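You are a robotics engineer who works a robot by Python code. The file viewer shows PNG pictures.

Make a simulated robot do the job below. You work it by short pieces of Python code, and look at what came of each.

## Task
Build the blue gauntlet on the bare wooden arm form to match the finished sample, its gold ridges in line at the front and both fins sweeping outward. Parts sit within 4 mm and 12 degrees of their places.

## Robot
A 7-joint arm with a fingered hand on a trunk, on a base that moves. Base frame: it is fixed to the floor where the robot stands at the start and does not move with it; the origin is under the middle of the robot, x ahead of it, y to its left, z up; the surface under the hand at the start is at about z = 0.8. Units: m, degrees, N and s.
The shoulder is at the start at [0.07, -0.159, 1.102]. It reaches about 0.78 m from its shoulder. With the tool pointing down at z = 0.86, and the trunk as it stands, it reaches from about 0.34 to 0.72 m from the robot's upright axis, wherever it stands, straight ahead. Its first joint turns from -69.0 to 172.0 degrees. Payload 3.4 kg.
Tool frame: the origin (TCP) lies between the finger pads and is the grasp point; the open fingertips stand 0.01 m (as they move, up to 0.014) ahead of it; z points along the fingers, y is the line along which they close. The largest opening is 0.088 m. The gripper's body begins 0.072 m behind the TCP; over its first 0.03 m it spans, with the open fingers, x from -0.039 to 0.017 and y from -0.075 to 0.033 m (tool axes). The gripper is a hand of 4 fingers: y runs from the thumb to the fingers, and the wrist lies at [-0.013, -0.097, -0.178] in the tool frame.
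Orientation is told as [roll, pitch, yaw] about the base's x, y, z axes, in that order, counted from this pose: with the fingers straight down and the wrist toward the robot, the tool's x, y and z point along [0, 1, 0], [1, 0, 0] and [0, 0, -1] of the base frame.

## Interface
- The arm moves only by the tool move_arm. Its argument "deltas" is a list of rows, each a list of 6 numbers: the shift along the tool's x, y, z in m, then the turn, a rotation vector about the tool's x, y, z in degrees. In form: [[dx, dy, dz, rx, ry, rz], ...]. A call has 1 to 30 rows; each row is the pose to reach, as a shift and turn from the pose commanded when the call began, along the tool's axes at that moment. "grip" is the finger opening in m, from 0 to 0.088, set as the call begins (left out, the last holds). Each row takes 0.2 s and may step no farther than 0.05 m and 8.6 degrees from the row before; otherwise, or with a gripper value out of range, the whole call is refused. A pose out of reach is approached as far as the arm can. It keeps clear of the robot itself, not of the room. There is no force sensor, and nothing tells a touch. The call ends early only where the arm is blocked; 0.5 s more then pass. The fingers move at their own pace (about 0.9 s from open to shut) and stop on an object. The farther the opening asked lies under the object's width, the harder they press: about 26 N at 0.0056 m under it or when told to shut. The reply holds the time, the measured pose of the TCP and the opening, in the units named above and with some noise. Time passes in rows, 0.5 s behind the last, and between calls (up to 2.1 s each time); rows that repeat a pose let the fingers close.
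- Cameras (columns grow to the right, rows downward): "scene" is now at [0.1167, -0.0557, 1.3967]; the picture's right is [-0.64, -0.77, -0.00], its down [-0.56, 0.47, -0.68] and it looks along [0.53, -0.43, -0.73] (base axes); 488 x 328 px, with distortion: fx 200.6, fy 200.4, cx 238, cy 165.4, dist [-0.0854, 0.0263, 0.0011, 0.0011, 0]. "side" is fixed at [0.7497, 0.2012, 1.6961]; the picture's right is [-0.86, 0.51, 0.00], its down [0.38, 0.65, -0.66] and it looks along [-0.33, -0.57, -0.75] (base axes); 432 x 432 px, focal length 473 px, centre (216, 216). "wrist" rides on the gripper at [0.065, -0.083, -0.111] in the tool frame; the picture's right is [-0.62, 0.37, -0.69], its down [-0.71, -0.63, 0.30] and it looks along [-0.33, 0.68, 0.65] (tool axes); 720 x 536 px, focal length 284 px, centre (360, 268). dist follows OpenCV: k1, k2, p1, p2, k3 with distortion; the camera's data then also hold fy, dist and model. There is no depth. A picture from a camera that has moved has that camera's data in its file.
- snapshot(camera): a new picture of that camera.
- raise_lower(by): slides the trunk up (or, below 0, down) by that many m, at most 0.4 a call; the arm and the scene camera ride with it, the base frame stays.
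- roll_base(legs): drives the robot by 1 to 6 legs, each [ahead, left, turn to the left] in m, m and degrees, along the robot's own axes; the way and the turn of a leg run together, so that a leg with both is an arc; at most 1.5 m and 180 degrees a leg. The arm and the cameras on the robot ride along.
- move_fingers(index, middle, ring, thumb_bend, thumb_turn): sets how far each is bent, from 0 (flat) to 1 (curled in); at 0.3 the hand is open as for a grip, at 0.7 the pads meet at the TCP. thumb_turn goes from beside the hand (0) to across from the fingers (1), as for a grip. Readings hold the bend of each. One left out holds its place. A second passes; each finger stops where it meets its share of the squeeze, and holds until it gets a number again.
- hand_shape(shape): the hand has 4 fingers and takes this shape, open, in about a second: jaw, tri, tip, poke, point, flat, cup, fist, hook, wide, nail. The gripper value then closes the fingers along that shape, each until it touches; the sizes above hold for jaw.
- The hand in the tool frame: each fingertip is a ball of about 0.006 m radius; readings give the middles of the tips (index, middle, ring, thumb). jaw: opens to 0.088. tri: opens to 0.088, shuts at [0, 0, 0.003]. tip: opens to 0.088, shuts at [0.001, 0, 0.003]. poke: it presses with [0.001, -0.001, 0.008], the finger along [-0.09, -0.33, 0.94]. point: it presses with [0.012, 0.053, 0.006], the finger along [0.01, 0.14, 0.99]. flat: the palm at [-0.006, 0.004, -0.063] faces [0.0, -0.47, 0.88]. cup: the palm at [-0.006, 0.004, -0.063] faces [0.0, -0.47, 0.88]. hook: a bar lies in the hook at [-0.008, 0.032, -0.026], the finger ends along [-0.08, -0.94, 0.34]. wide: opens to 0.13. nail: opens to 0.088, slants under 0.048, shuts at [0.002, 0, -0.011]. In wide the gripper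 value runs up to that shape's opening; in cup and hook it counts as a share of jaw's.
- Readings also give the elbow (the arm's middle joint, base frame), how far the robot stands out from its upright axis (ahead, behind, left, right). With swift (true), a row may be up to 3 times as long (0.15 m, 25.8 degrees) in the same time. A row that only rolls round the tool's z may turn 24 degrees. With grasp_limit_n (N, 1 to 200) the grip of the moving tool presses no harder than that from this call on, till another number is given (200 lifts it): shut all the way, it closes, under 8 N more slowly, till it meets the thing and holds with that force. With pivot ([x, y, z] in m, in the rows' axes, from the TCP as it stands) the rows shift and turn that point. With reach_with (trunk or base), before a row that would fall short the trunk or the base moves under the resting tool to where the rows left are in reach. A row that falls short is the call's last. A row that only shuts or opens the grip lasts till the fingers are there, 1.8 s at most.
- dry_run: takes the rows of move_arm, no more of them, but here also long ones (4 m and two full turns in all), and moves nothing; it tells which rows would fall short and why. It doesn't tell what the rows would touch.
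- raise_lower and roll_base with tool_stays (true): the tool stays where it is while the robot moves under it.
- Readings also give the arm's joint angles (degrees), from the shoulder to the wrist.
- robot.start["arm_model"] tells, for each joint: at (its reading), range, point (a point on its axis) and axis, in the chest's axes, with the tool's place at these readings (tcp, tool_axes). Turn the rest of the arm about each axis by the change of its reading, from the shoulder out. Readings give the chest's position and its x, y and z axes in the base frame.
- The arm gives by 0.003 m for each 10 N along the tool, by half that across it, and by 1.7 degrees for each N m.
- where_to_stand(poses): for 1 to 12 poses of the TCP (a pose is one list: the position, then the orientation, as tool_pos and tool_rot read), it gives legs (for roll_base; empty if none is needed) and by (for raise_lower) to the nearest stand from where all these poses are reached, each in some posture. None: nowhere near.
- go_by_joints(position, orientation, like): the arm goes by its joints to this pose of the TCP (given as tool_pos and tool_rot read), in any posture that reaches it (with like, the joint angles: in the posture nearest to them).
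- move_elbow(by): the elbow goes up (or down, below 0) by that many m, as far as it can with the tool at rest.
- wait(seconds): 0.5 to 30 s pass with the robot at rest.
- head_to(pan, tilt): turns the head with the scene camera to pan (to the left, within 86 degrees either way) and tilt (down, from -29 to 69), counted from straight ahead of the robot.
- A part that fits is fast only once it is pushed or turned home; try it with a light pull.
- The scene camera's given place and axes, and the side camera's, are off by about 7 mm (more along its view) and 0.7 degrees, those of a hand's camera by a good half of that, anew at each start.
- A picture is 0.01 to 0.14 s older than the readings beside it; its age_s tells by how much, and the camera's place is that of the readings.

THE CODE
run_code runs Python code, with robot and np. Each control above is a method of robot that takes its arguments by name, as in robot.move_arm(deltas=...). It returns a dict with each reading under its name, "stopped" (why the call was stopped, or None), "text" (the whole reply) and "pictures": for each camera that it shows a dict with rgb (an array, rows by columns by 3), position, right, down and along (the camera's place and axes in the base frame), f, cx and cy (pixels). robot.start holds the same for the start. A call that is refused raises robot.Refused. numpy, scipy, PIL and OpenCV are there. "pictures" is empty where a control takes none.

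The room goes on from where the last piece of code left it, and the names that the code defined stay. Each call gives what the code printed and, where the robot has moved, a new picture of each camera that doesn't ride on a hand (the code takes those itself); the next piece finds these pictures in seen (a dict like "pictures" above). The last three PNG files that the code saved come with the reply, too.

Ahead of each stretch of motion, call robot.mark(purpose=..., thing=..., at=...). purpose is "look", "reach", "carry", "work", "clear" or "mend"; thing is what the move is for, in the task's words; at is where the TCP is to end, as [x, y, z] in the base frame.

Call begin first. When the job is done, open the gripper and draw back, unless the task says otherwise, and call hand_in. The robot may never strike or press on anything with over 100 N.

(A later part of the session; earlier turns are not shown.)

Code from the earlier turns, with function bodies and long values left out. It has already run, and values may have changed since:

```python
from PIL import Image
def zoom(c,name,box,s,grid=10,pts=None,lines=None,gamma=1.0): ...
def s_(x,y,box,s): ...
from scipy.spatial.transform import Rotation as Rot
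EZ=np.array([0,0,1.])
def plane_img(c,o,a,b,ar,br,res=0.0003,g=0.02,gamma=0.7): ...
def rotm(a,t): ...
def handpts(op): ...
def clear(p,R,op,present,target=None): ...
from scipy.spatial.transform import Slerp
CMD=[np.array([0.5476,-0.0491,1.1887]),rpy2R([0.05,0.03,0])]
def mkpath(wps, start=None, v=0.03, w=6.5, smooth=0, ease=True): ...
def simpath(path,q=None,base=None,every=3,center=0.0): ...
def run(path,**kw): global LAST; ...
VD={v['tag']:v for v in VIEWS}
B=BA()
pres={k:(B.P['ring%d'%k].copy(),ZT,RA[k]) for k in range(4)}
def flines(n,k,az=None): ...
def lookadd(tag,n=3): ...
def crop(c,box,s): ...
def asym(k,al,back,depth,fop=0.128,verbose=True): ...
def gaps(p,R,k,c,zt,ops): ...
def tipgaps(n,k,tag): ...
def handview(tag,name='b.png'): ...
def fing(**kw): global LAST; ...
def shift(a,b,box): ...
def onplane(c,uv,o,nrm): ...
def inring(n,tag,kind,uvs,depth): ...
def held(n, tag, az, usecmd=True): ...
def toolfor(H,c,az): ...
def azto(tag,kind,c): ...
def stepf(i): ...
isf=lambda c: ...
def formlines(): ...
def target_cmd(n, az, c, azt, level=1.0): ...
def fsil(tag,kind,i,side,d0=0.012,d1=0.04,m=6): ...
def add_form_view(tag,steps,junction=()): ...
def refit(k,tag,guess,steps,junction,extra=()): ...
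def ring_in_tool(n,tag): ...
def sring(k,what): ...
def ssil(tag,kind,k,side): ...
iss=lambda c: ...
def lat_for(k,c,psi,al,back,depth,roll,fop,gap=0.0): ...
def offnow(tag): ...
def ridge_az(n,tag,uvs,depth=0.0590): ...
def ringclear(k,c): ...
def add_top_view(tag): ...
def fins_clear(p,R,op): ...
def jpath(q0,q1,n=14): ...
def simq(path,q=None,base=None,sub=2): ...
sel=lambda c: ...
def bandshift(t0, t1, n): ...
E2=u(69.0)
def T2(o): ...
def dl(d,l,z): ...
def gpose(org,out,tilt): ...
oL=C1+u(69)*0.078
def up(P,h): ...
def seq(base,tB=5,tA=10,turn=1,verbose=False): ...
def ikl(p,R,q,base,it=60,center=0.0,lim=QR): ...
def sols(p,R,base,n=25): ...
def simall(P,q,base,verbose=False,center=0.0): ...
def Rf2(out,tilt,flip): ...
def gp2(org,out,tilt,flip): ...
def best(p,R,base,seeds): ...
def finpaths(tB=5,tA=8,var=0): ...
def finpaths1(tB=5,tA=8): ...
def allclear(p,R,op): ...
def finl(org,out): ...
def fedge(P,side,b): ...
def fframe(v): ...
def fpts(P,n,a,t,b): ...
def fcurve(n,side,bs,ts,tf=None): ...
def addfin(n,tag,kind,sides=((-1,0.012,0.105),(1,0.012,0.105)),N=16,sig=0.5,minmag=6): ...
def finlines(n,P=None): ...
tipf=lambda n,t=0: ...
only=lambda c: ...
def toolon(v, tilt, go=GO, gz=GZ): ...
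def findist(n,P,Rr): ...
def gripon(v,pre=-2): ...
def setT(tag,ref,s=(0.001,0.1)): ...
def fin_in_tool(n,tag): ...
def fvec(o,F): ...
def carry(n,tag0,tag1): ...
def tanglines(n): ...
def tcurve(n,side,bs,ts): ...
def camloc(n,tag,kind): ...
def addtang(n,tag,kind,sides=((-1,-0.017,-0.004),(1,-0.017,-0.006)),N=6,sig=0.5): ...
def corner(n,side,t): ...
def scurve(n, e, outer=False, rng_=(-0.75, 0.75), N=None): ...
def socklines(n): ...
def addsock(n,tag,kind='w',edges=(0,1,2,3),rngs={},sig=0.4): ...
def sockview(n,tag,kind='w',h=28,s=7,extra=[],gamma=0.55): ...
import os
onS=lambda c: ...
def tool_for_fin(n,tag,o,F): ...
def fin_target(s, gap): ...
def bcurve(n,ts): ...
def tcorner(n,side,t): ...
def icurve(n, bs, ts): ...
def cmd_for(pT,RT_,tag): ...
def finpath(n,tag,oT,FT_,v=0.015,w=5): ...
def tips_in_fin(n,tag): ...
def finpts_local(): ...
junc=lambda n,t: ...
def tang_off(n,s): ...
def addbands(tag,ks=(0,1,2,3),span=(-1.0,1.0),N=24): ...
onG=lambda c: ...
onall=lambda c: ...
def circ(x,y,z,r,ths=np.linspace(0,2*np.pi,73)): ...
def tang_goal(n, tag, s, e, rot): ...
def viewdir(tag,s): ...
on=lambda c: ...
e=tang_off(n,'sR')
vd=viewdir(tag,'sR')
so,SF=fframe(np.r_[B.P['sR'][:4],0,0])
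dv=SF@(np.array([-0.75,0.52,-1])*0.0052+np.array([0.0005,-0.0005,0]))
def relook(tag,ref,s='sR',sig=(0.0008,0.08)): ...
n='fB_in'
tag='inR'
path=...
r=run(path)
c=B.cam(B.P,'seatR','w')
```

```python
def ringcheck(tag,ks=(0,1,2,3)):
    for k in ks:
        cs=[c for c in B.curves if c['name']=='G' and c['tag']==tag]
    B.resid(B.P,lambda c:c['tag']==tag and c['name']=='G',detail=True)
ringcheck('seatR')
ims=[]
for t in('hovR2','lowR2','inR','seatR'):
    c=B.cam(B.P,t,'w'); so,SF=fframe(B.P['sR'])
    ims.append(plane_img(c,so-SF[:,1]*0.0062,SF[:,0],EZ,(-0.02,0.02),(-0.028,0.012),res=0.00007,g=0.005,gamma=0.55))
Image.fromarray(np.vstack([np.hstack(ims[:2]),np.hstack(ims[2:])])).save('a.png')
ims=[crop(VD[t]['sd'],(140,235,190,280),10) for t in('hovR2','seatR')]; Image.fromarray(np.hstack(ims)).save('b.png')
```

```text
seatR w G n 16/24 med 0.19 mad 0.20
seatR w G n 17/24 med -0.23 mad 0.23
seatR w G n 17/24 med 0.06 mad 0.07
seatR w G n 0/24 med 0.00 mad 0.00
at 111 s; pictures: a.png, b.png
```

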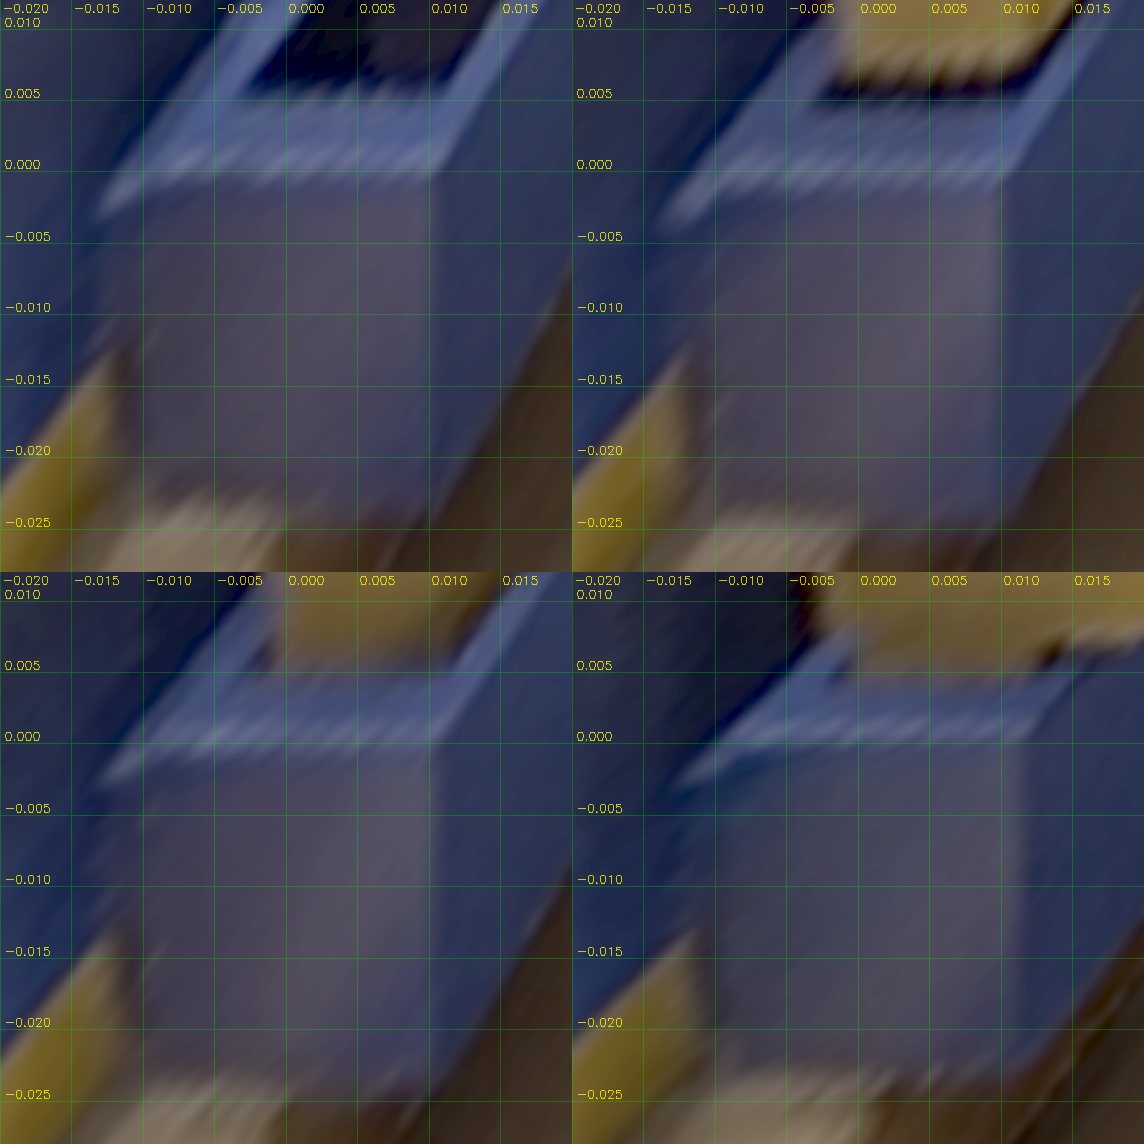

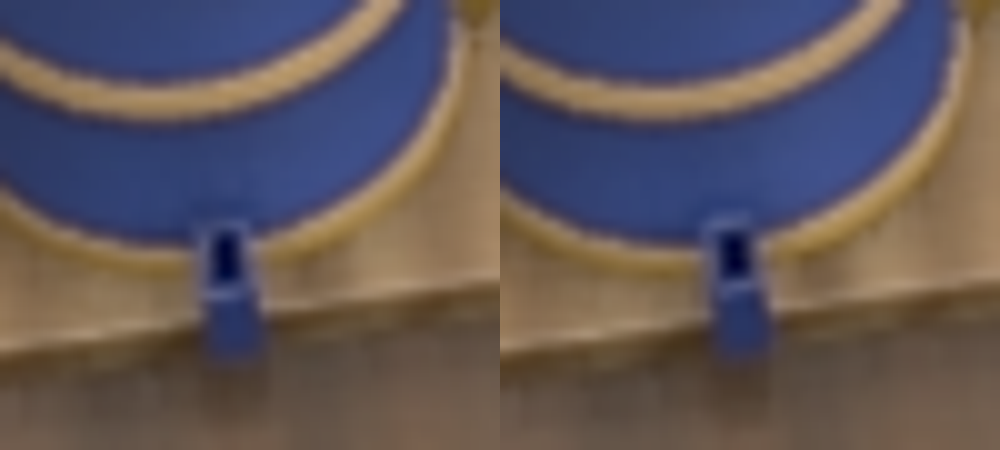

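```python
n='fB_seat'; tag='seatR'
GO,GZ=0.029,0.062; TILT=3
gA=gripon(B.P['fA'],pre=-5); offA=np.array([0.0032,0.0013,0.0008]); gAc=(gA[0]-offA,gA[1])
p0,R0c=CMD[0].copy(),CMD[1].copy(); so,SF=fframe(np.r_[B.P['sR'][:4],0,0]); fr=-SF[:,1]; ow=SF[:,0]
rel=[(p0+fr*0.0003,R0c),(p0+fr*0.001,R0c),(p0+fr*0.003+EZ*0.001,R0c),(p0+fr*0.005+EZ*0.008,R0c)]
Rm=Slerp([0,1],Rot.from_matrix([R0c,gAc[1]]))
path=rel+mkpath([(p0+fr*0.006+EZ*0.05+ow*0.002,R0c),(p0+fr*0.035+ow*0.015+EZ*0.088,Rm(0.22).as_matrix()),(gAc[0]+EZ*0.095+E2*0.02,Rm(0.8).as_matrix()),up(gAc,0.058)],start=rel[-1],smooth=1.2,v=0.022,w=7)
print(len(path)); qA=simpath(path,every=3)
off=offnow(tag)
for i,(p,R) in enumerate(path):
    P,Rr=handpts(0.035); Pw=P@R.T+p+off; d,j=findist(n,Pw,Rr); print(i,np.round(p,3),'finR',d,np.round(P[j],3),'finA',findist('fA',Pw,Rr)[0],min(list(clear(p+off,R,0.035,pres).values())+[40]))
```

```text
19
0 [ 0.471 -0.577  0.864] [  89.   74.   39.   63.    6.  -71. -132.] err 0.000 marg 39 elbow [ 0.23 -0.59  1.19] wrist [ 0.41 -0.72  0.99]
3 [ 0.467 -0.575  0.872] [  92.   77.   39.   66.    3.  -70. -130.] err 0.000 marg 41 elbow [ 0.22 -0.59  1.19] wrist [ 0.4  -0.72  1.  ]
6 [ 0.458 -0.577  0.92 ] [ 109.   90.   40.   77.  -16.  -68. -113.] err 0.000 marg 47 elbow [ 0.16 -0.59  1.19] wrist [ 0.39 -0.72  1.05]
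9 [ 0.424 -0.588  0.951] [110. 111.  56.  94. -41. -60. -82.] err 0.000 marg 36 elbow [ 0.07 -0.57  1.17] wrist [ 0.33 -0.7   1.09]
12 [ 0.39  -0.62   0.951] [102. 120.  65. 101. -51. -52. -64.] err 0.000 marg 26 elbow [ 0.03 -0.55  1.17] wrist [ 0.28 -0.69  1.1 ]
15 [ 0.359 -0.651  0.946] [ 92. 125.  71. 106. -61. -41. -43.] err 0.000 marg 21 elbow [ 0.01 -0.54  1.2 ] wrist [ 0.25 -0.68  1.11]
18 [ 0.349 -0.672  0.914] [ 80. 122.  72. 107. -74. -27. -19.] err 0.000 marg 24 elbow [ 0.02 -0.55  1.22] wrist [ 0.25 -0.67  1.09]
0 [ 0.471 -0.577  0.864] finR -3.5 [ 0.    -0.022  0.007] finA 28.3 9
1 [ 0.471 -0.577  0.864] finR -2.8 [ 0.    -0.022  0.007] finA 28.4 9
2 [ 0.469 -0.576  0.865] finR -0.9 [ 0.    -0.021  0.009] finA 29.4 9
3 [ 0.467 -0.575  0.872] finR 1.1 [ 0.    -0.021  0.009] finA 35.1 8
4 [ 0.467 -0.576  0.883] finR 1.3 [ 0.    -0.021  0.009] finA 43.0 10
5 [ 0.464 -0.577  0.903] finR 3.6 [ 0.    -0.021  0.009] finA 61.0 14
6 [ 0.458 -0.577  0.92 ] finR 10.3 [ 0.    -0.021  0.009] finA 82.0 19
7 [ 0.447 -0.578  0.936] finR 22.4 [ 0.    -0.021  0.009] finA 106.1 26
8 [ 0.436 -0.581  0.946] finR 31.5 [-0.022  0.022  0.009] finA 103.5 37
9 [ 0.424 -0.588  0.951] finR 28.1 [-0.022  0.022  0.009] finA 96.4 40
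10 [ 0.413 -0.598  0.952] finR 26.4 [-0.022  0.022  0.009] finA 85.7 40
11 [ 0.402 -0.609  0.952] finR 32.5 [-0.022  0.022  0.009] finA 75.0 40
12 [ 0.39  -0.62   0.951] finR 44.6 [-0.009  0.023  0.011] finA 65.5 40
13 [ 0.379 -0.63   0.951] finR 57.2 [-0.009  0.023  0.011] finA 57.2 40
14 [ 0.368 -0.641  0.951] finR 70.7 [0.006 0.021 0.011] finA 50.4 40
15 [ 0.359 -0.651  0.946] finR 80.4 [0.006 0.021 0.011] finA 42.6 40
16 [ 0.353 -0.66   0.936] finR 88.0 [0.006 0.023 0.003] finA 31.4 40
17 [ 0.35  -0.668  0.921] finR 93.8 [ 0.006  0.025 -0.002] finA 17.4 40
18 [ 0.349 -0.672  0.914] finR 97.4 [ 0.006  0.026 -0.011] finA 13.5 40
at 111 s; pictures: none, as the robot has not moved
```

```python
rel=[(p0+fr*0.0005,R0c),(p0+fr*0.0015,R0c),(p0+fr*0.0045+EZ*0.001,R0c),(p0+fr*0.0075+EZ*0.008,R0c)]
path=rel+mkpath([(p0+fr*0.009+EZ*0.05+ow*0.003,R0c),(p0+fr*0.035+ow*0.015+EZ*0.088,Rm(0.22).as_matrix()),(gAc[0]+EZ*0.095+E2*0.02,Rm(0.8).as_matrix()),up(gAc,0.058)],start=rel[-1],smooth=1.2,v=0.022,w=7)
print([(findist(n,handpts(0.035)[0]@R.T+p+off,handpts(0.035)[1])[0],min(list(clear(p+off,R,0.035,pres).values())+[40])) for p,R in path[:9]])
qA=simq(path+mkpath([gAc],start=path[-1]))[0]; print(np.round(qA))
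def Lpath(start,gL,V=((0.22,0.535,-0.385),(0.5,0.525,-0.255),(0.8,0.575,-0.155)),z=0.925,w=8,v=0.04):
    D=Rot.from_matrix(gL[1]@start[1].T); y0=start[1][:,1]; y1=gL[1][:,1]; tot=(np.degrees(np.arctan2(y1[1],y1[0])-np.arctan2(y0[1],y0[0])))%360
    Rr=rotm(EZ,np.radians(-tot))@gL[1]; sl=Slerp([0,1],Rot.from_matrix([start[1],Rr]))
    W=[(dl(d,l,z),rotm(EZ,np.radians(tot*f))@sl(f).as_matrix()) for f,d,l in V]+[gL]
    return mkpath(W,start=start,smooth=1.5,w=w,v=v),tot
for yaw in(0,12,25):
    gL=up(gripon(np.r_[oL[:2],0.808,69,0,0],pre=-yaw),0.035); st_=up(gAc,0.056); q=simq(mkpath([st_],start=gAc),q=qA)[0]
    P,tot=Lpath(st_,gL); q2,mm,me,mv=simq(P,q=q); q3=simq(mkpath([up(gL,-0.035)],start=gL),q=q2)
    print(yaw,round(tot),len(P),np.round(q2),mm,me,mv,np.round(q3[0]),q3[1],min(min(list(clear(p,R,0.005,pres).values())+[40]) for p,R in P))
```

```text
[(np.float64(-3.3), 9), (np.float64(-2.3), 9), (np.float64(0.6), 9), (np.float64(3.6), 8), (np.float64(3.9), 10), (np.float64(6.2), 15), (np.float64(12.5), 20), (np.float64(23.6), 26), (np.float64(31.5), 37)]
[ 85. 117.  59. 101. -70. -19. -26.]
0 175 23 [  87.   39.   71.   72.  -62.  -97. -136.] 18 0.0 9 [  83.   37.   70.   68.  -63.  -94. -138.] 19 9
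12 187 25 [  87.   36.   69.   73.  -65. -100. -144.] 15 0.0 8 [  83.   34.   68.   69.  -66.  -97. -146.] 16 12
25 200 26 [  88.   34.   67.   74.  -69. -102. -153.] 13 0.0 8 [  84.   32.   66.   70.  -71.  -99. -155.] 14 14
at 111 s; pictures: none, as the robot has not moved
```

```python
robot.mark(purpose="clear",thing="right gold fin, then on to the second gold fin",at=[float(a) for a in path[-1][0]])
r=run(path,grip=0.035); print(r['bend'],r['fingertips'])
tag='preA'; V=lookadd(tag); V['sckey']='sc2'; setT(tag,'preB',(0.0012,0.1))
B.add('fR',B.P['fB_seat'].copy(),[0.002]*3+[4,4,4],force=True)
c=B.cam(B.P,tag,'w'); zoom(c,'a.png',(0,0,480,440),3,grid=20,lines=finlines('fA')+finlines('fR')+socklines('sR'),gamma=0.7)
```

```text
stopped None t 116.6 pos [0.3471, -0.6723, 0.9141] err mm [-1.5 -0.7  0.5] deg [-0.12 -0.12  0.02] open 0.036 
 q [76.1, 121.9, 74.1, 108.0, -72.5, -25.5, -19.5] elbow [0.0186, -0.5462, 1.2302] chest [0.1274, -0.1481, 1.2087]
[0.54, 0.54, 0.54, 0.53, 1.0] [[0.0041, 0.0234, 0.0031], [-0.009, 0.0242, 0.0035], [-0.0228, 0.0245, 0.0006], [0.0005, -0.0252, 0.0018]]
at 117 s; pictures: scene, side, a.png
```

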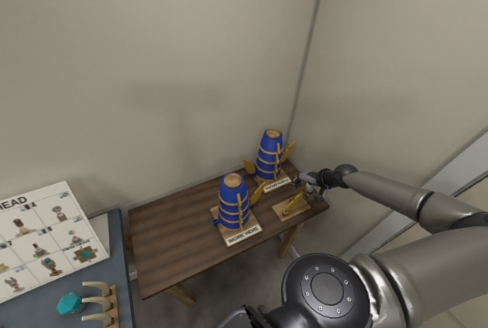

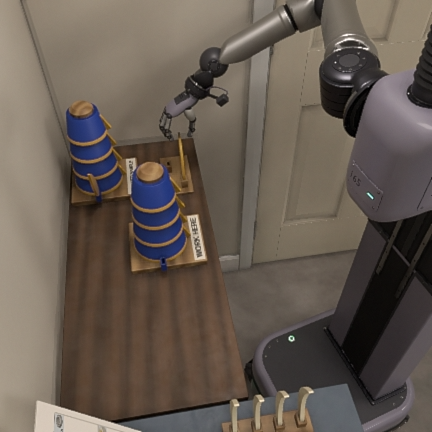

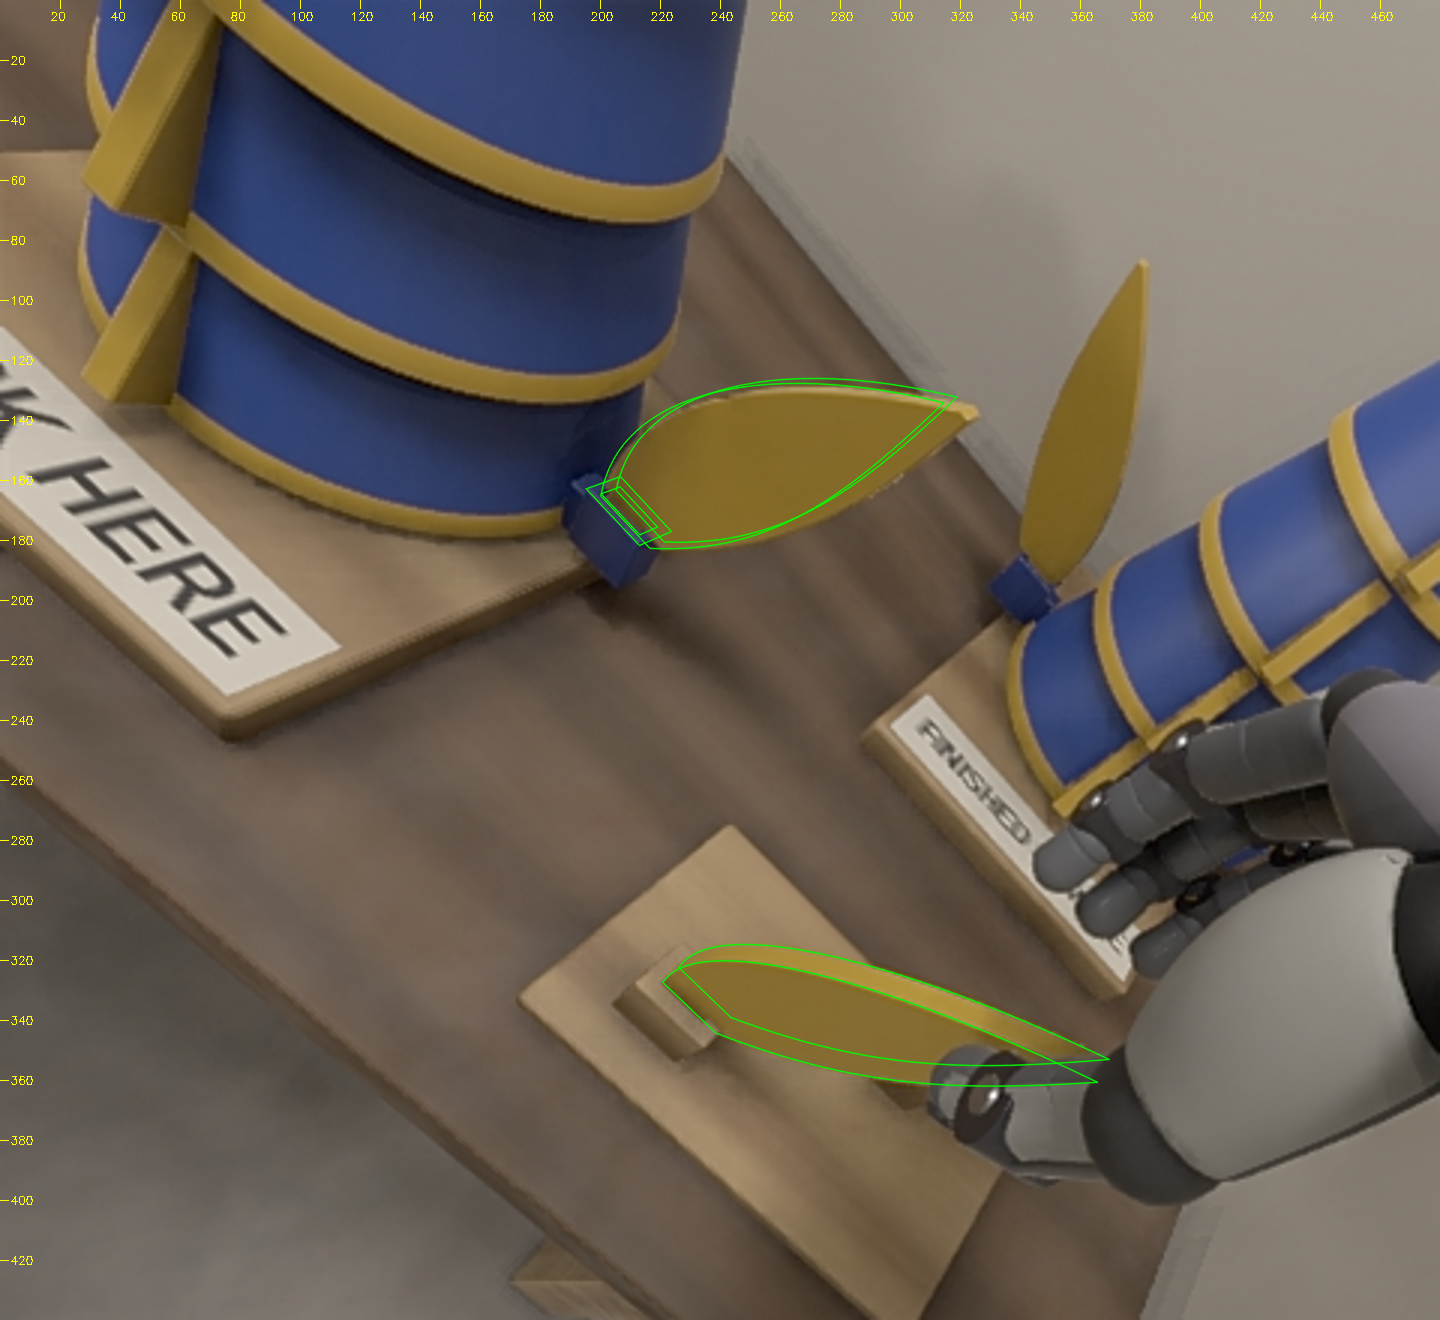

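```python
tag='preA'
addfin('fA',tag,'w',((-1,0.012,0.09),(1,0.008,0.055))); addbands(tag,(1,2)); addfin('fS',tag,'w',((-1,0.01,0.105),(1,0.005,0.105)))
on=lambda c:c['tag']==tag and c['name'] in('fA','G','fS')
for w in(3,2): B.search(w,on); print(B.solve(['T'+tag],on,cov=True))
print(B.P['T'+tag],B.sd['T'+tag]); B.resid(B.P,on,detail=True)
B.P['fR'][5]+=3; B.point(tag,'w',tipf('fR'),s_(972,412,(0,0),3),1.0,'fR'); addfin('fR',tag,'w',((-1,0.008,0.105),(1,0.006,0.105)),N=20)
on=lambda c:c['name']=='fR'
for w in(4,2): B.search(w,on); print(B.solve(['fR'],on,cov=True))
print(B.P['fR'],B.sd['fR']); tang_off('fR','sR')
off=offnow(tag); gA=gripon(B.P['fA'],pre=-5); print(off,gA[0]-off-gAc[0])
c=B.cam(B.P,tag,'w'); zoom(c,'a.png',(180,115,335,205),8,grid=10,lines=finlines('fR')+socklines('sR'),gamma=0.6)
zoom(c,'b.png',(315,80,400,215),8,grid=10,lines=finlines('fS'),gamma=0.6)
```

```text
(np.float64(9.669197857534256), 109)
(np.float64(6.78761329981615), 109)
[ 0.0033  0.0015  0.0007 -0.1136 -0.1284 -0.209 ] [0.0001 0.0003 0.0003 0.0675 0.0689 0.0601]
preA w fA n 16/16 med 0.07 mad 0.09
preA w fA n 16/16 med -0.02 mad 0.08
preA w G n 21/24 med 0.24 mad 0.24
preA w G n 18/24 med -0.18 mad 0.18
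preA w fS n 16/16 med 0.20 mad 0.21
preA w fS n 16/16 med 0.15 mad 0.15
(np.float64(6.420222912672875), 46)
(np.float64(4.945742145433231), 48)
[   0.4807   -0.5633    0.8112 -109.7893   -1.7715    2.3677] [0.0006 0.0003 0.0007 1.7458 1.0973 0.1387]
tang end rel. hole (out,thick,up) mm [  1.5   -2.36 -16.81] rot [-1.7  2.5  1.2]
[0.0019 0.001  0.0011] [ 0.0013  0.0003 -0.0003]
at 117 s; pictures: a.png, b.png
```

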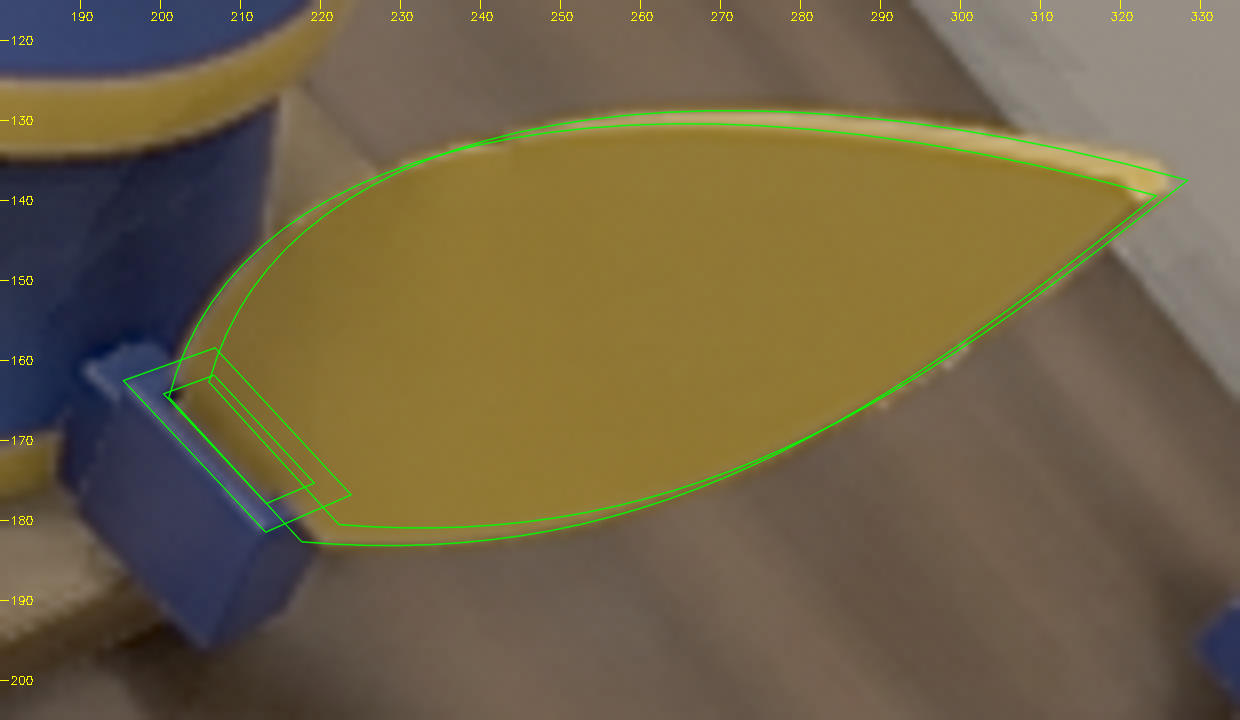

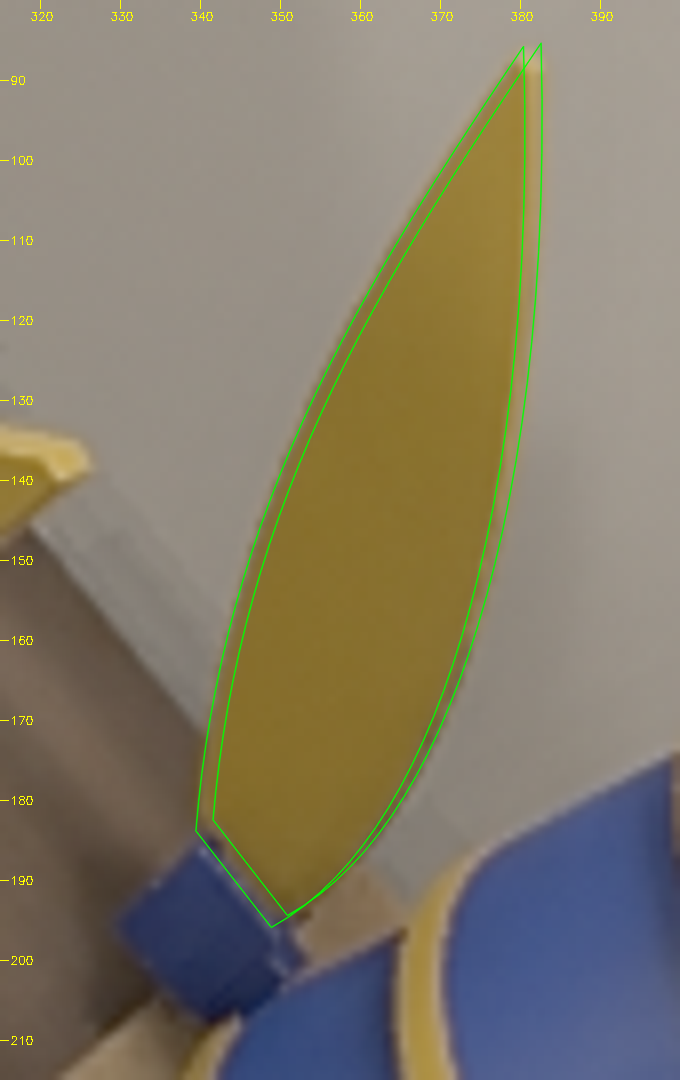

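```python
gAc=(gA[0]-off-np.array([0.0005,0.0003,0.0004]),gA[1])
robot.mark(purpose="reach",thing="second gold fin in the holder",at=[float(a) for a in gA[0]])
r=run(mkpath([gAc],v=0.02),grip=0.022); print(r['bend'],r['fingertips'])
tag='atA'; V=lookadd(tag); V['sckey']='sc2'; setT(tag,'preA',(0.0012,0.1))
addfin('fA',tag,'w',((-1,0.008,0.05),(-1,0.068,0.08),(1,0.005,0.03)),N=10); addbands(tag,(1,)); addfin('fR',tag,'w',((-1,0.008,0.105),(1,0.006,0.105))); addfin('fS',tag,'w',((-1,0.01,0.105),(1,0.005,0.105)))
on=lambda c:c['tag']==tag and c['name'] in('fA','G','fS','fR')
for w in(4,2): B.search(w,on); print(B.solve(['T'+tag],on,cov=True))
print(B.P['T'+tag],B.sd['T'+tag]); B.resid(B.P,on,detail=True); fin_in_tool('fA',tag); tips_in_fin('fA',tag)
c=B.cam(B.P,tag,'w'); zoom(c,'a.png',(160,30,480,400),3,grid=20,lines=finlines('fA')+finlines('fR'),gamma=0.7)
```

```text
stopped None t 117.9 pos [0.3484, -0.6706, 0.8545] err mm [-1.   1.  -0.4] deg [-0.12 -0.12  0.02] open 0.0211 
 q [80.7, 115.7, 60.9, 102.1, -68.5, -16.9, -26.1] elbow [0.0408, -0.5593, 1.2114] chest [0.1276, -0.1482, 1.2087]
[0.62, 0.6, 0.6, 0.61, 1.0] [[0.0047, 0.0167, 0.0024], [-0.009, 0.017, 0.0032], [-0.0228, 0.0183, 0.0002], [0.0, -0.0177, 0.0015]]
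(np.float64(25.931197653131157), 117)
(np.float64(18.32537449682111), 117)
[ 0.002   0.0002  0.0025 -0.2506 -0.1921 -0.1842] [0.0001 0.0001 0.0002 0.0507 0.0627 0.0489]
atA w fA n 10/10 med 0.00 mad 0.07
atA w fA n 10/10 med -0.04 mad 0.04
atA w fA n 10/10 med -0.14 mad 0.14
atA w G n 17/24 med 0.44 mad 0.44
atA w fR n 16/16 med 0.23 mad 0.25
atA w fR n 16/16 med -0.16 mad 0.37
atA w fS n 16/16 med 0.18 mad 0.21
atA w fS n 16/16 med 0.02 mad 0.16
TCP in fin (out,thick,up) mm [28.9 -0.8 62.3] hand rot about fin axes [0.43 2.77 4.91]
  i [22.6 15.4 60.3] edges 8.2 44.3
  m [36.2 16.9 58.8] edges 7.4 43.9
  r [50.  19.4 61.2] edges 8.7 44.6
  t [ 30.3 -18.4  60.6] edges 8.4 44.4
at 118 s; pictures: scene, side, a.png
```

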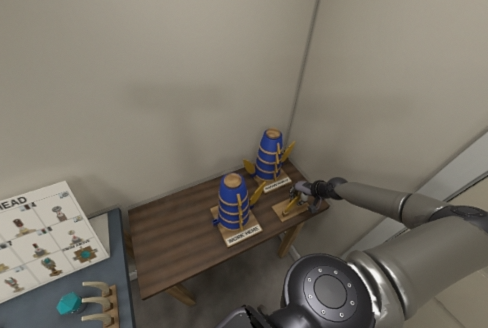

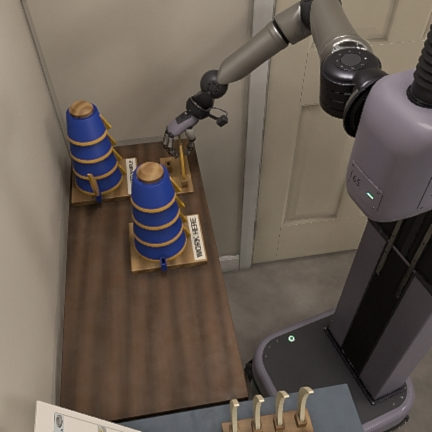

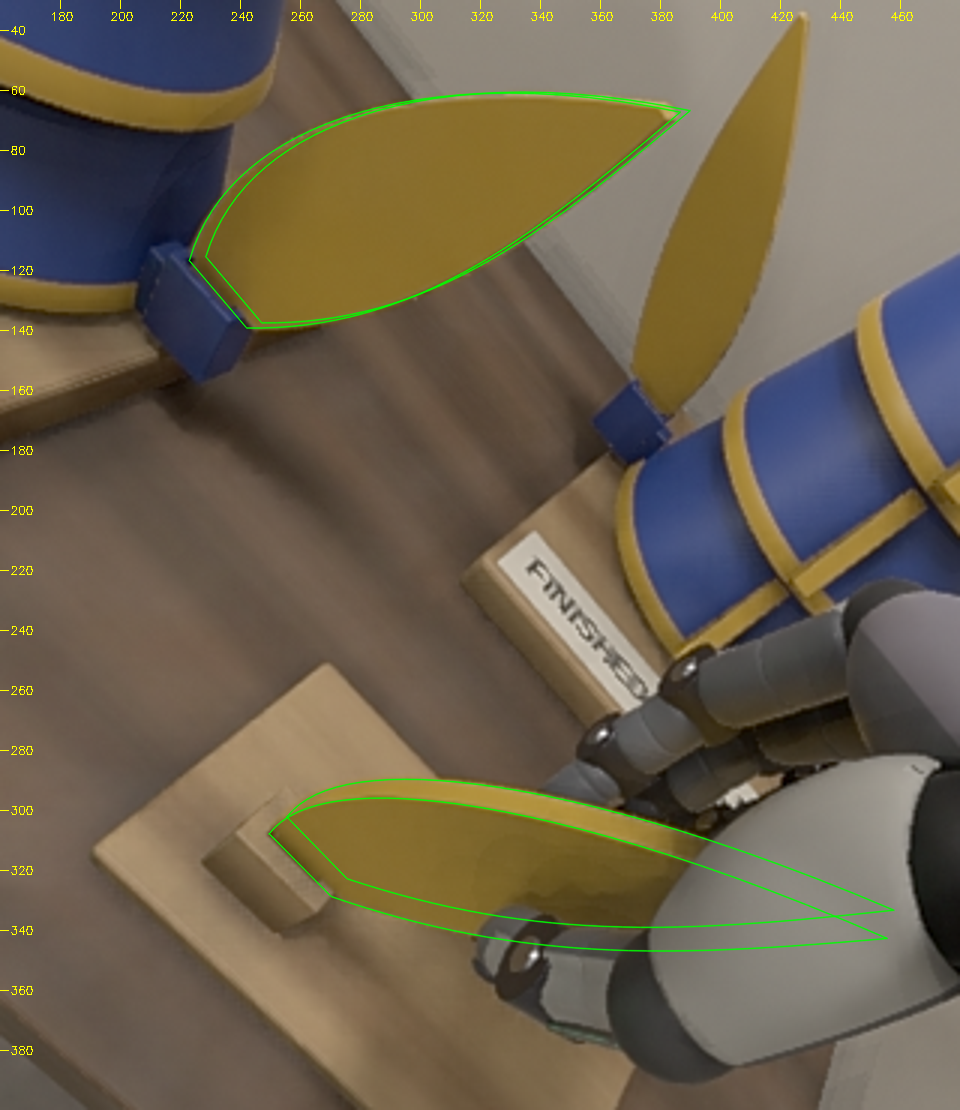

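```python
F=fframe(B.P['fA'])[1]
r=run([(CMD[0]+F[:,1]*0.0012,CMD[1])]*4,grip=0.0032,grasp_limit_n=7); print(r['bend'],r['fingertips'])
tag='gripA'; V=lookadd(tag); V['sckey']='sc2'; setT(tag,'atA',(0.001,0.07))
addbands(tag,(1,)); addfin('fR',tag,'w',((-1,0.008,0.105),(1,0.006,0.105))); addfin('fS',tag,'w',((-1,0.01,0.105),(1,0.005,0.105)))
on=lambda c:c['tag']==tag and c['name'] in('G','fS','fR')
for w in(4,2): B.search(w,on); B.solve(['T'+tag],on)
tips_in_fin('fA',tag)
c=B.cam(B.P,tag,'w'); zoom(c,'a.png',(220,250,420,400),6,grid=20,lines=finlines('fA'),gamma=0.7)
```

```text
stopped None t 119.0 pos [0.3502, -0.6722, 0.8553] err mm [-0.3 -0.2  0.4] deg [-0.12 -0.12  0.02] open 0.0065 
 q [80.6, 115.4, 61.0, 101.9, -68.6, -16.9, -25.8] elbow [0.0456, -0.5616, 1.2123] chest [0.1276, -0.1481, 1.2087]
[0.69, 0.69, 0.7, 0.67, 1.0] [[0.0048, 0.0083, 0.0022], [-0.0091, 0.0073, 0.003], [-0.0224, 0.0042, 0.0012], [0.0, -0.007, 0.0022]]
  i [23.3  8.2 60.8] edges 8.5 44.5
  m [37.2  8.4 59.3] edges 7.7 44.0
  r [50.8  6.5 60.5] edges 8.3 44.4
  t [29.4 -6.6 60.4] edges 8.3 44.3
at 119 s; pictures: scene, side, a.png
```

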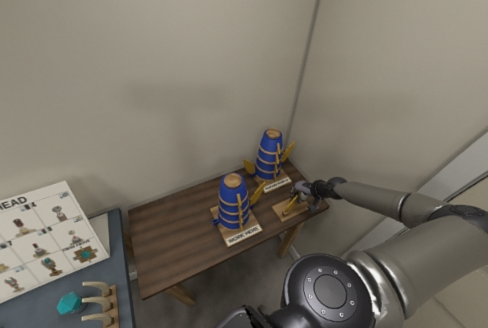

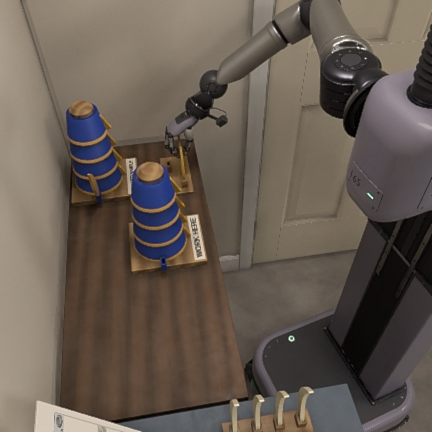

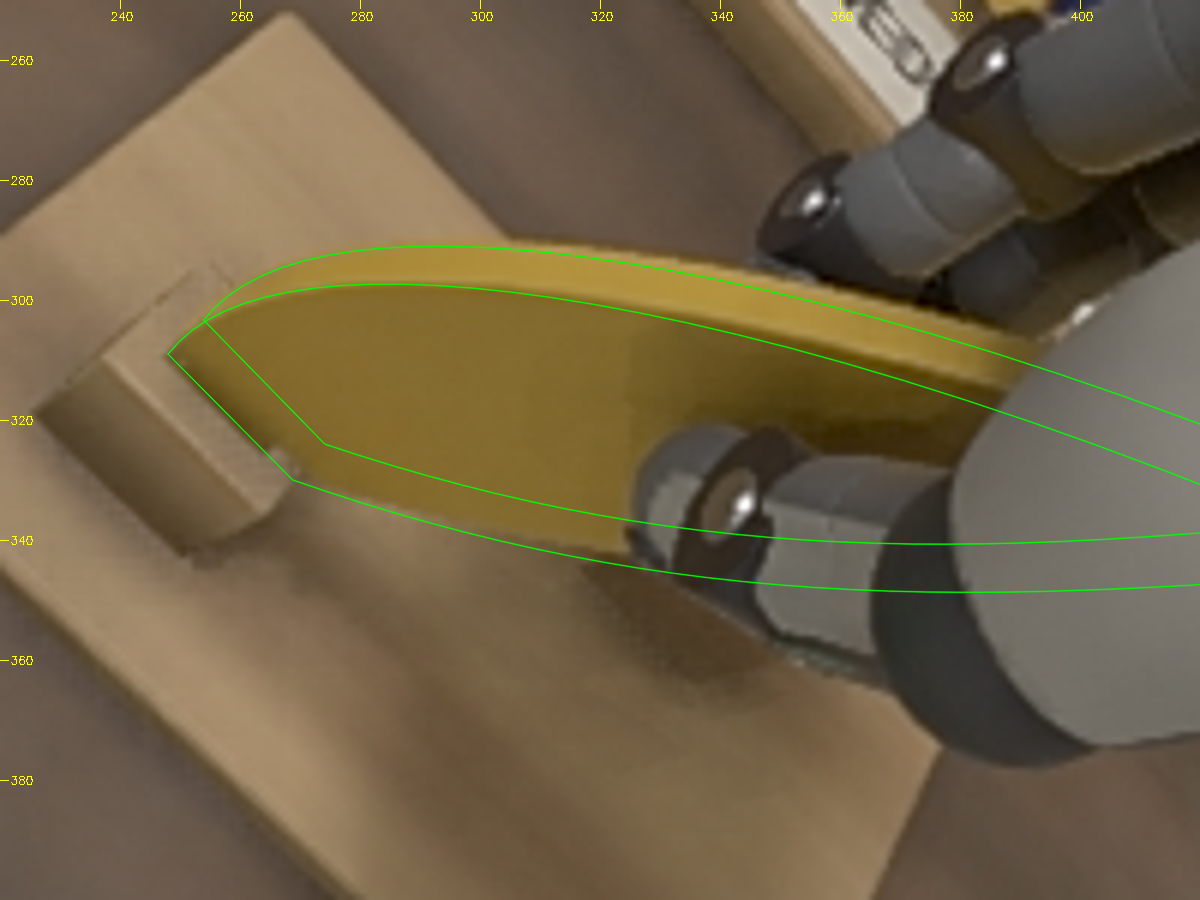

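```python
pg,Rg=CMD[0].copy(),CMD[1].copy()
robot.mark(purpose="carry",thing="second gold fin to the left socket",at=[float(a) for a in gripon(np.r_[oL[:2],0.808,69,0,0])[0]])
r=run([(pg-F[:,1]*0.0008+EZ*h,Rg) for h in(0.001,0.005,0.012,0.021,0.032,0.044,0.052)]); print(r['bend'],r['fingertips'],r['opening'])
tag='liftA'; V=lookadd(tag); V['sckey']='sc2'; setT(tag,'preA',(0.001,0.07))
addbands(tag,(1,2)); addfin('fR',tag,'w',((-1,0.008,0.105),(1,0.006,0.105))); addfin('fS',tag,'w',((-1,0.01,0.105),(1,0.005,0.105)))
on=lambda c:c['tag']==tag and c['name'] in('G','fS','fR')
for w in(4,2): B.search(w,on); B.solve(['T'+tag],on)
B.add('fA_lift',carry('fA','gripA',tag),[0.003]*3+[8,6,6],force=True)
c=B.cam(B.P,tag,'w'); zoom(c,'a.png',(220,260,420,390),6,grid=10,lines=finlines('fA_lift')+tanglines('fA_lift'),gamma=0.7)
zoom(B.cam(B.P,tag,'sd'),'b.png',(150,100,210,190),11,grid=10,lines=finlines('fA_lift')+tanglines('fA_lift'),gamma=0.7)
```

```text
stopped None t 121.4 pos [0.3496, -0.6719, 0.9059] err mm [-0.1 -0.2 -1. ] deg [-0.12 -0.12  0.02] open 0.0057 
 q [75.9, 120.9, 72.9, 107.2, -72.1, -24.1, -20.1] elbow [0.0226, -0.55, 1.2312] chest [0.1275, -0.1482, 1.2087]
[0.69, 0.69, 0.71, 0.68, 1.0] [[0.0048, 0.0083, 0.0022], [-0.0094, 0.0086, 0.0014], [-0.0226, 0.0038, 0.0009], [0.0007, -0.0071, 0.0015]] 0.0057
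at 121 s; pictures: scene, side, a.png, b.png
```

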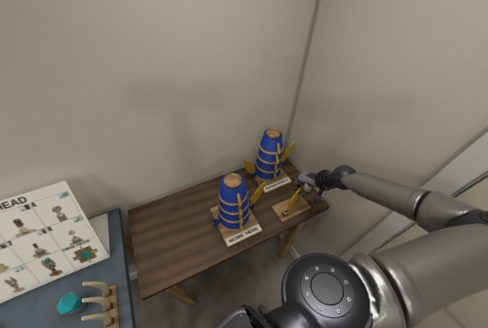

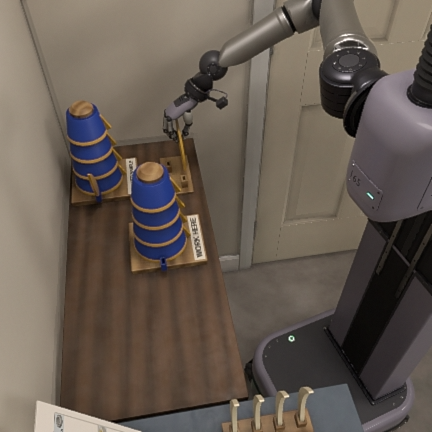

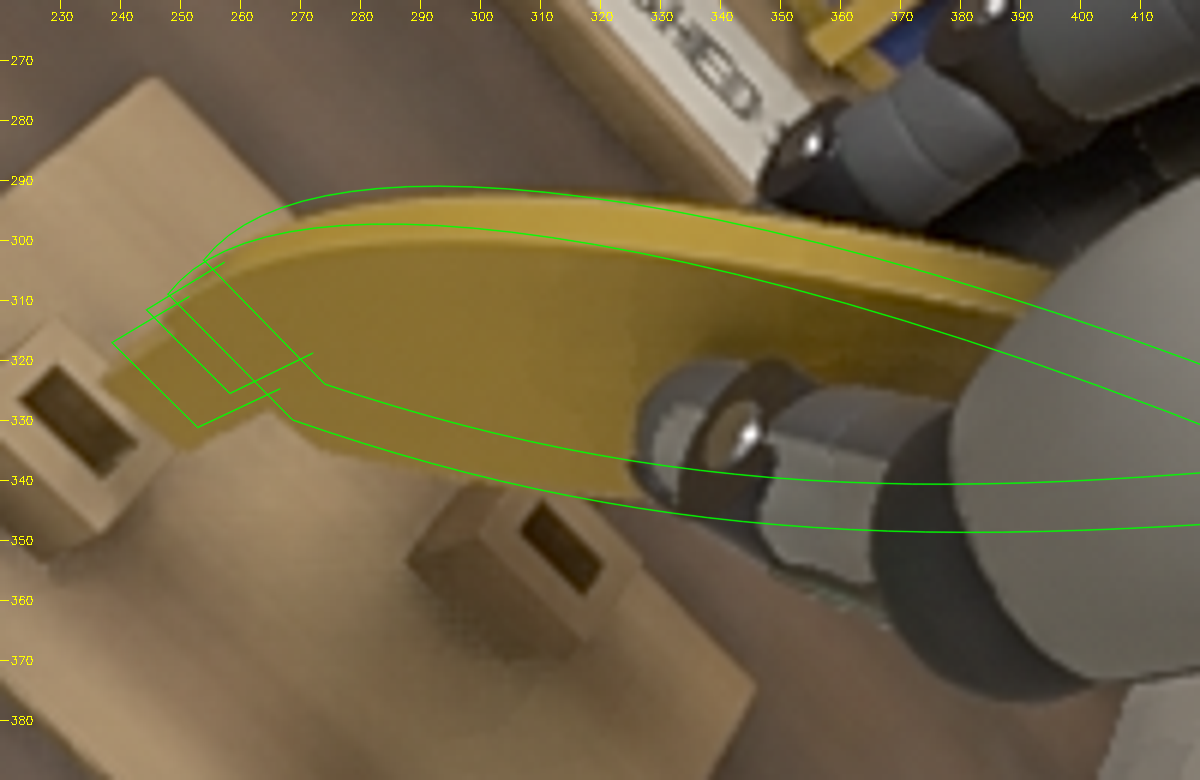

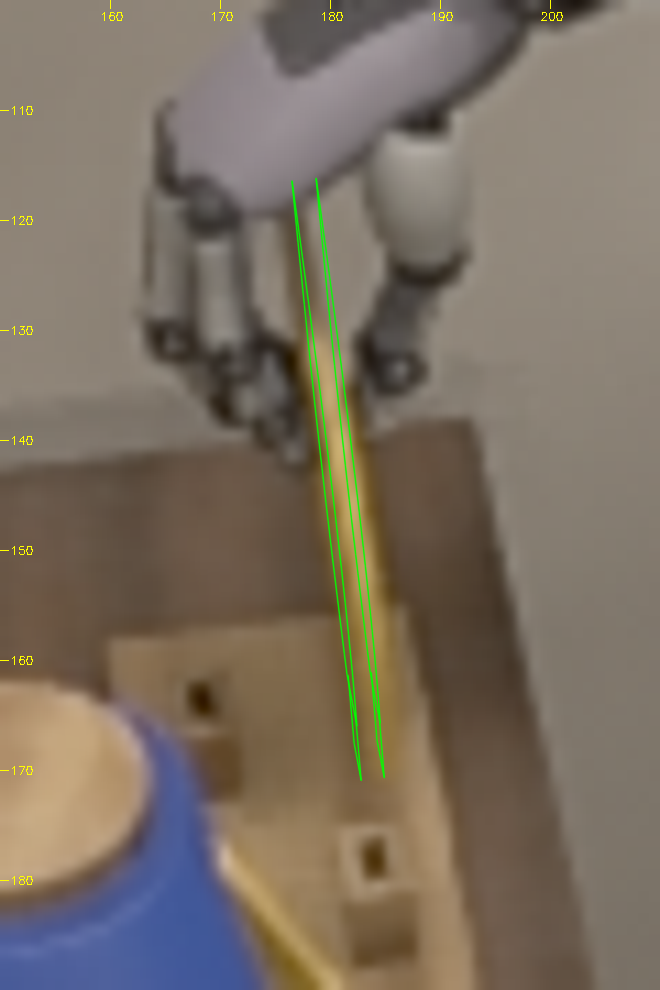

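```python
n='fA_lift'; tag='liftA'; bx=(220,260); sN=np.sign(camloc(n,tag,'w')[1])
B.curves=[c for c in B.curves if c['name']!=n]; B.pts=[c for c in B.pts if c['name']!=n]
B.point(tag,'w',tcorner(n,-1,sN),s_(100,375,bx,6),0.7,n); B.point(tag,'w',tcorner(n,1,sN),s_(186,453,bx,6),0.7,n); B.point(tag,'w',junc(n,sN),s_(271,410,bx,6),0.7,n); B.point(tag,'w',corner(n,1,sN),s_(318,450,bx,6),1.0,n)
on=lambda c:c['name']==n
B.solve([n],on)
addfin(n,tag,'w',((-1,0.008,0.05),(-1,0.055,0.082),(1,0.006,0.032)),N=12); addtang(n,tag,'w',((1,-0.015,-0.001),(-1,-0.016,-0.008))); B.curve(tag,'w',bcurve(n,sN),'gold',-1,0.5,4,name=n)
B.curve(tag,'w',icurve(n,np.linspace(0.02,0.075,14),sN),'lum',1,0.6,3,name=n); addfin(n,tag,'sd',((-1,0.025,0.06),(1,0.03,0.05)),N=8,sig=0.5,minmag=4)
for w in(4,2,1.5): B.search(w,lambda c:on(c) and c['kind']=='w'); B.search(2,lambda c:on(c) and c['kind']!='w'); print(B.solve([n],on,cov=True))
print(B.P[n],B.sd[n]); B.resid(B.P,on,detail=True); fin_in_tool(n,tag); tips_in_fin(n,tag)
c=B.cam(B.P,tag,'w'); zoom(c,'a.png',(220,260,420,390),6,grid=10,lines=finlines(n)+tanglines(n),gamma=0.7)
B.P['sL'][:4]=np.r_[2*np.array([0.5097,-0.4909])-B.P['sR'][:2],0.8096,69]; B.prior['sL']=(B.P['sL'].copy(),B.prior['sL'][1])
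B.curves=[c for c in B.curves if c['name']!='sL']
for t in['ret4','seat4','over2']: addsock('sL',t)
onS=lambda c:c['name']=='sL'
for w in(2.5,2,1.5): B.search(w,onS); print(B.solve(['sL'],onS,cov=True))
print(B.P['sL'],B.sd['sL']); B.resid(B.P,onS,detail=True)
ims=[sockview('sL',t) for t in['ret4','seat4','over2']]+[sockview('sL',t,'sd',14,14) for t in['ret4','seatR','liftA']]; os.remove('tmp.png')
Image.fromarray(np.vstack([np.hstack(ims[:3]),np.hstack(ims[3:])])).save('b.png')
```

```text
(np.float64(25.640512501353246), 91)
(np.float64(12.984618492888632), 90)
(np.float64(9.48448753745612), 89)
[   0.3575   -0.6406    0.8479 -104.9282   -1.543     1.0228] [0.0003 0.0002 0.0008 0.313  0.3267 0.5225]
liftA w fA_lift n 12/12 med -0.04 mad 0.09
liftA w fA_lift n 12/12 med -0.07 mad 0.08
liftA w fA_lift n 12/12 med 0.04 mad 0.07
liftA w fA_lift n 0/6 med 0.00 mad 0.00
liftA w fA_lift n 3/6 med 0.03 mad 0.03
liftA w fA_lift n 6/6 med -0.06 mad 0.06
liftA w fA_lift n 14/14 med 0.12 mad 0.12
liftA sd fA_lift n 8/8 med 0.05 mad 0.05
liftA sd fA_lift n 8/8 med 0.22 mad 0.22
liftA w fA_lift [-0.8  1.4]
liftA w fA_lift [1.1 1.1]
liftA w fA_lift [0.9 0.8]
liftA w fA_lift [0.6 0.2]
TCP in fin (out,thick,up) mm [29.6  0.2 59.8] hand rot about fin axes [ 2.31  3.98 -0.89]
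  i [24.8  8.7 58.3] edges 7.1 43.7
  m [39.   8.7 58.1] edges 7.0 43.6
  r [52.1  3.7 57.5] edges 6.6 43.4
  t [28.7 -6.8 58.1] edges 7.0 43.6
(np.float64(17.686181162335046), 78)
(np.float64(18.356351792650987), 78)
(np.float64(15.274926467527282), 78)
[ 0.5353 -0.4185  0.8115 68.7252  0.0547  0.0472] [0.0004 0.0001 0.0008 0.848  0.3932 0.3941]
ret4 w sL n 4/4 med -0.02 mad 0.07
ret4 w sL n 8/8 med 0.22 mad 0.22
ret4 w sL n 4/4 med 0.22 mad 0.22
ret4 w sL n 8/8 med -0.06 mad 0.07
seat4 w sL n 4/4 med -0.08 mad 0.08
seat4 w sL n 8/8 med 0.19 mad 0.19
seat4 w sL n 4/4 med 0.20 mad 0.20
seat4 w sL n 8/8 med -0.20 mad 0.20
over2 w sL n 4/4 med 0.31 mad 0.31
over2 w sL n 8/8 med -0.38 mad 0.38
over2 w sL n 4/4 med -0.30 mad 0.30
over2 w sL n 8/8 med 0.41 mad 0.41
at 121 s; pictures: a.png, b.png
```

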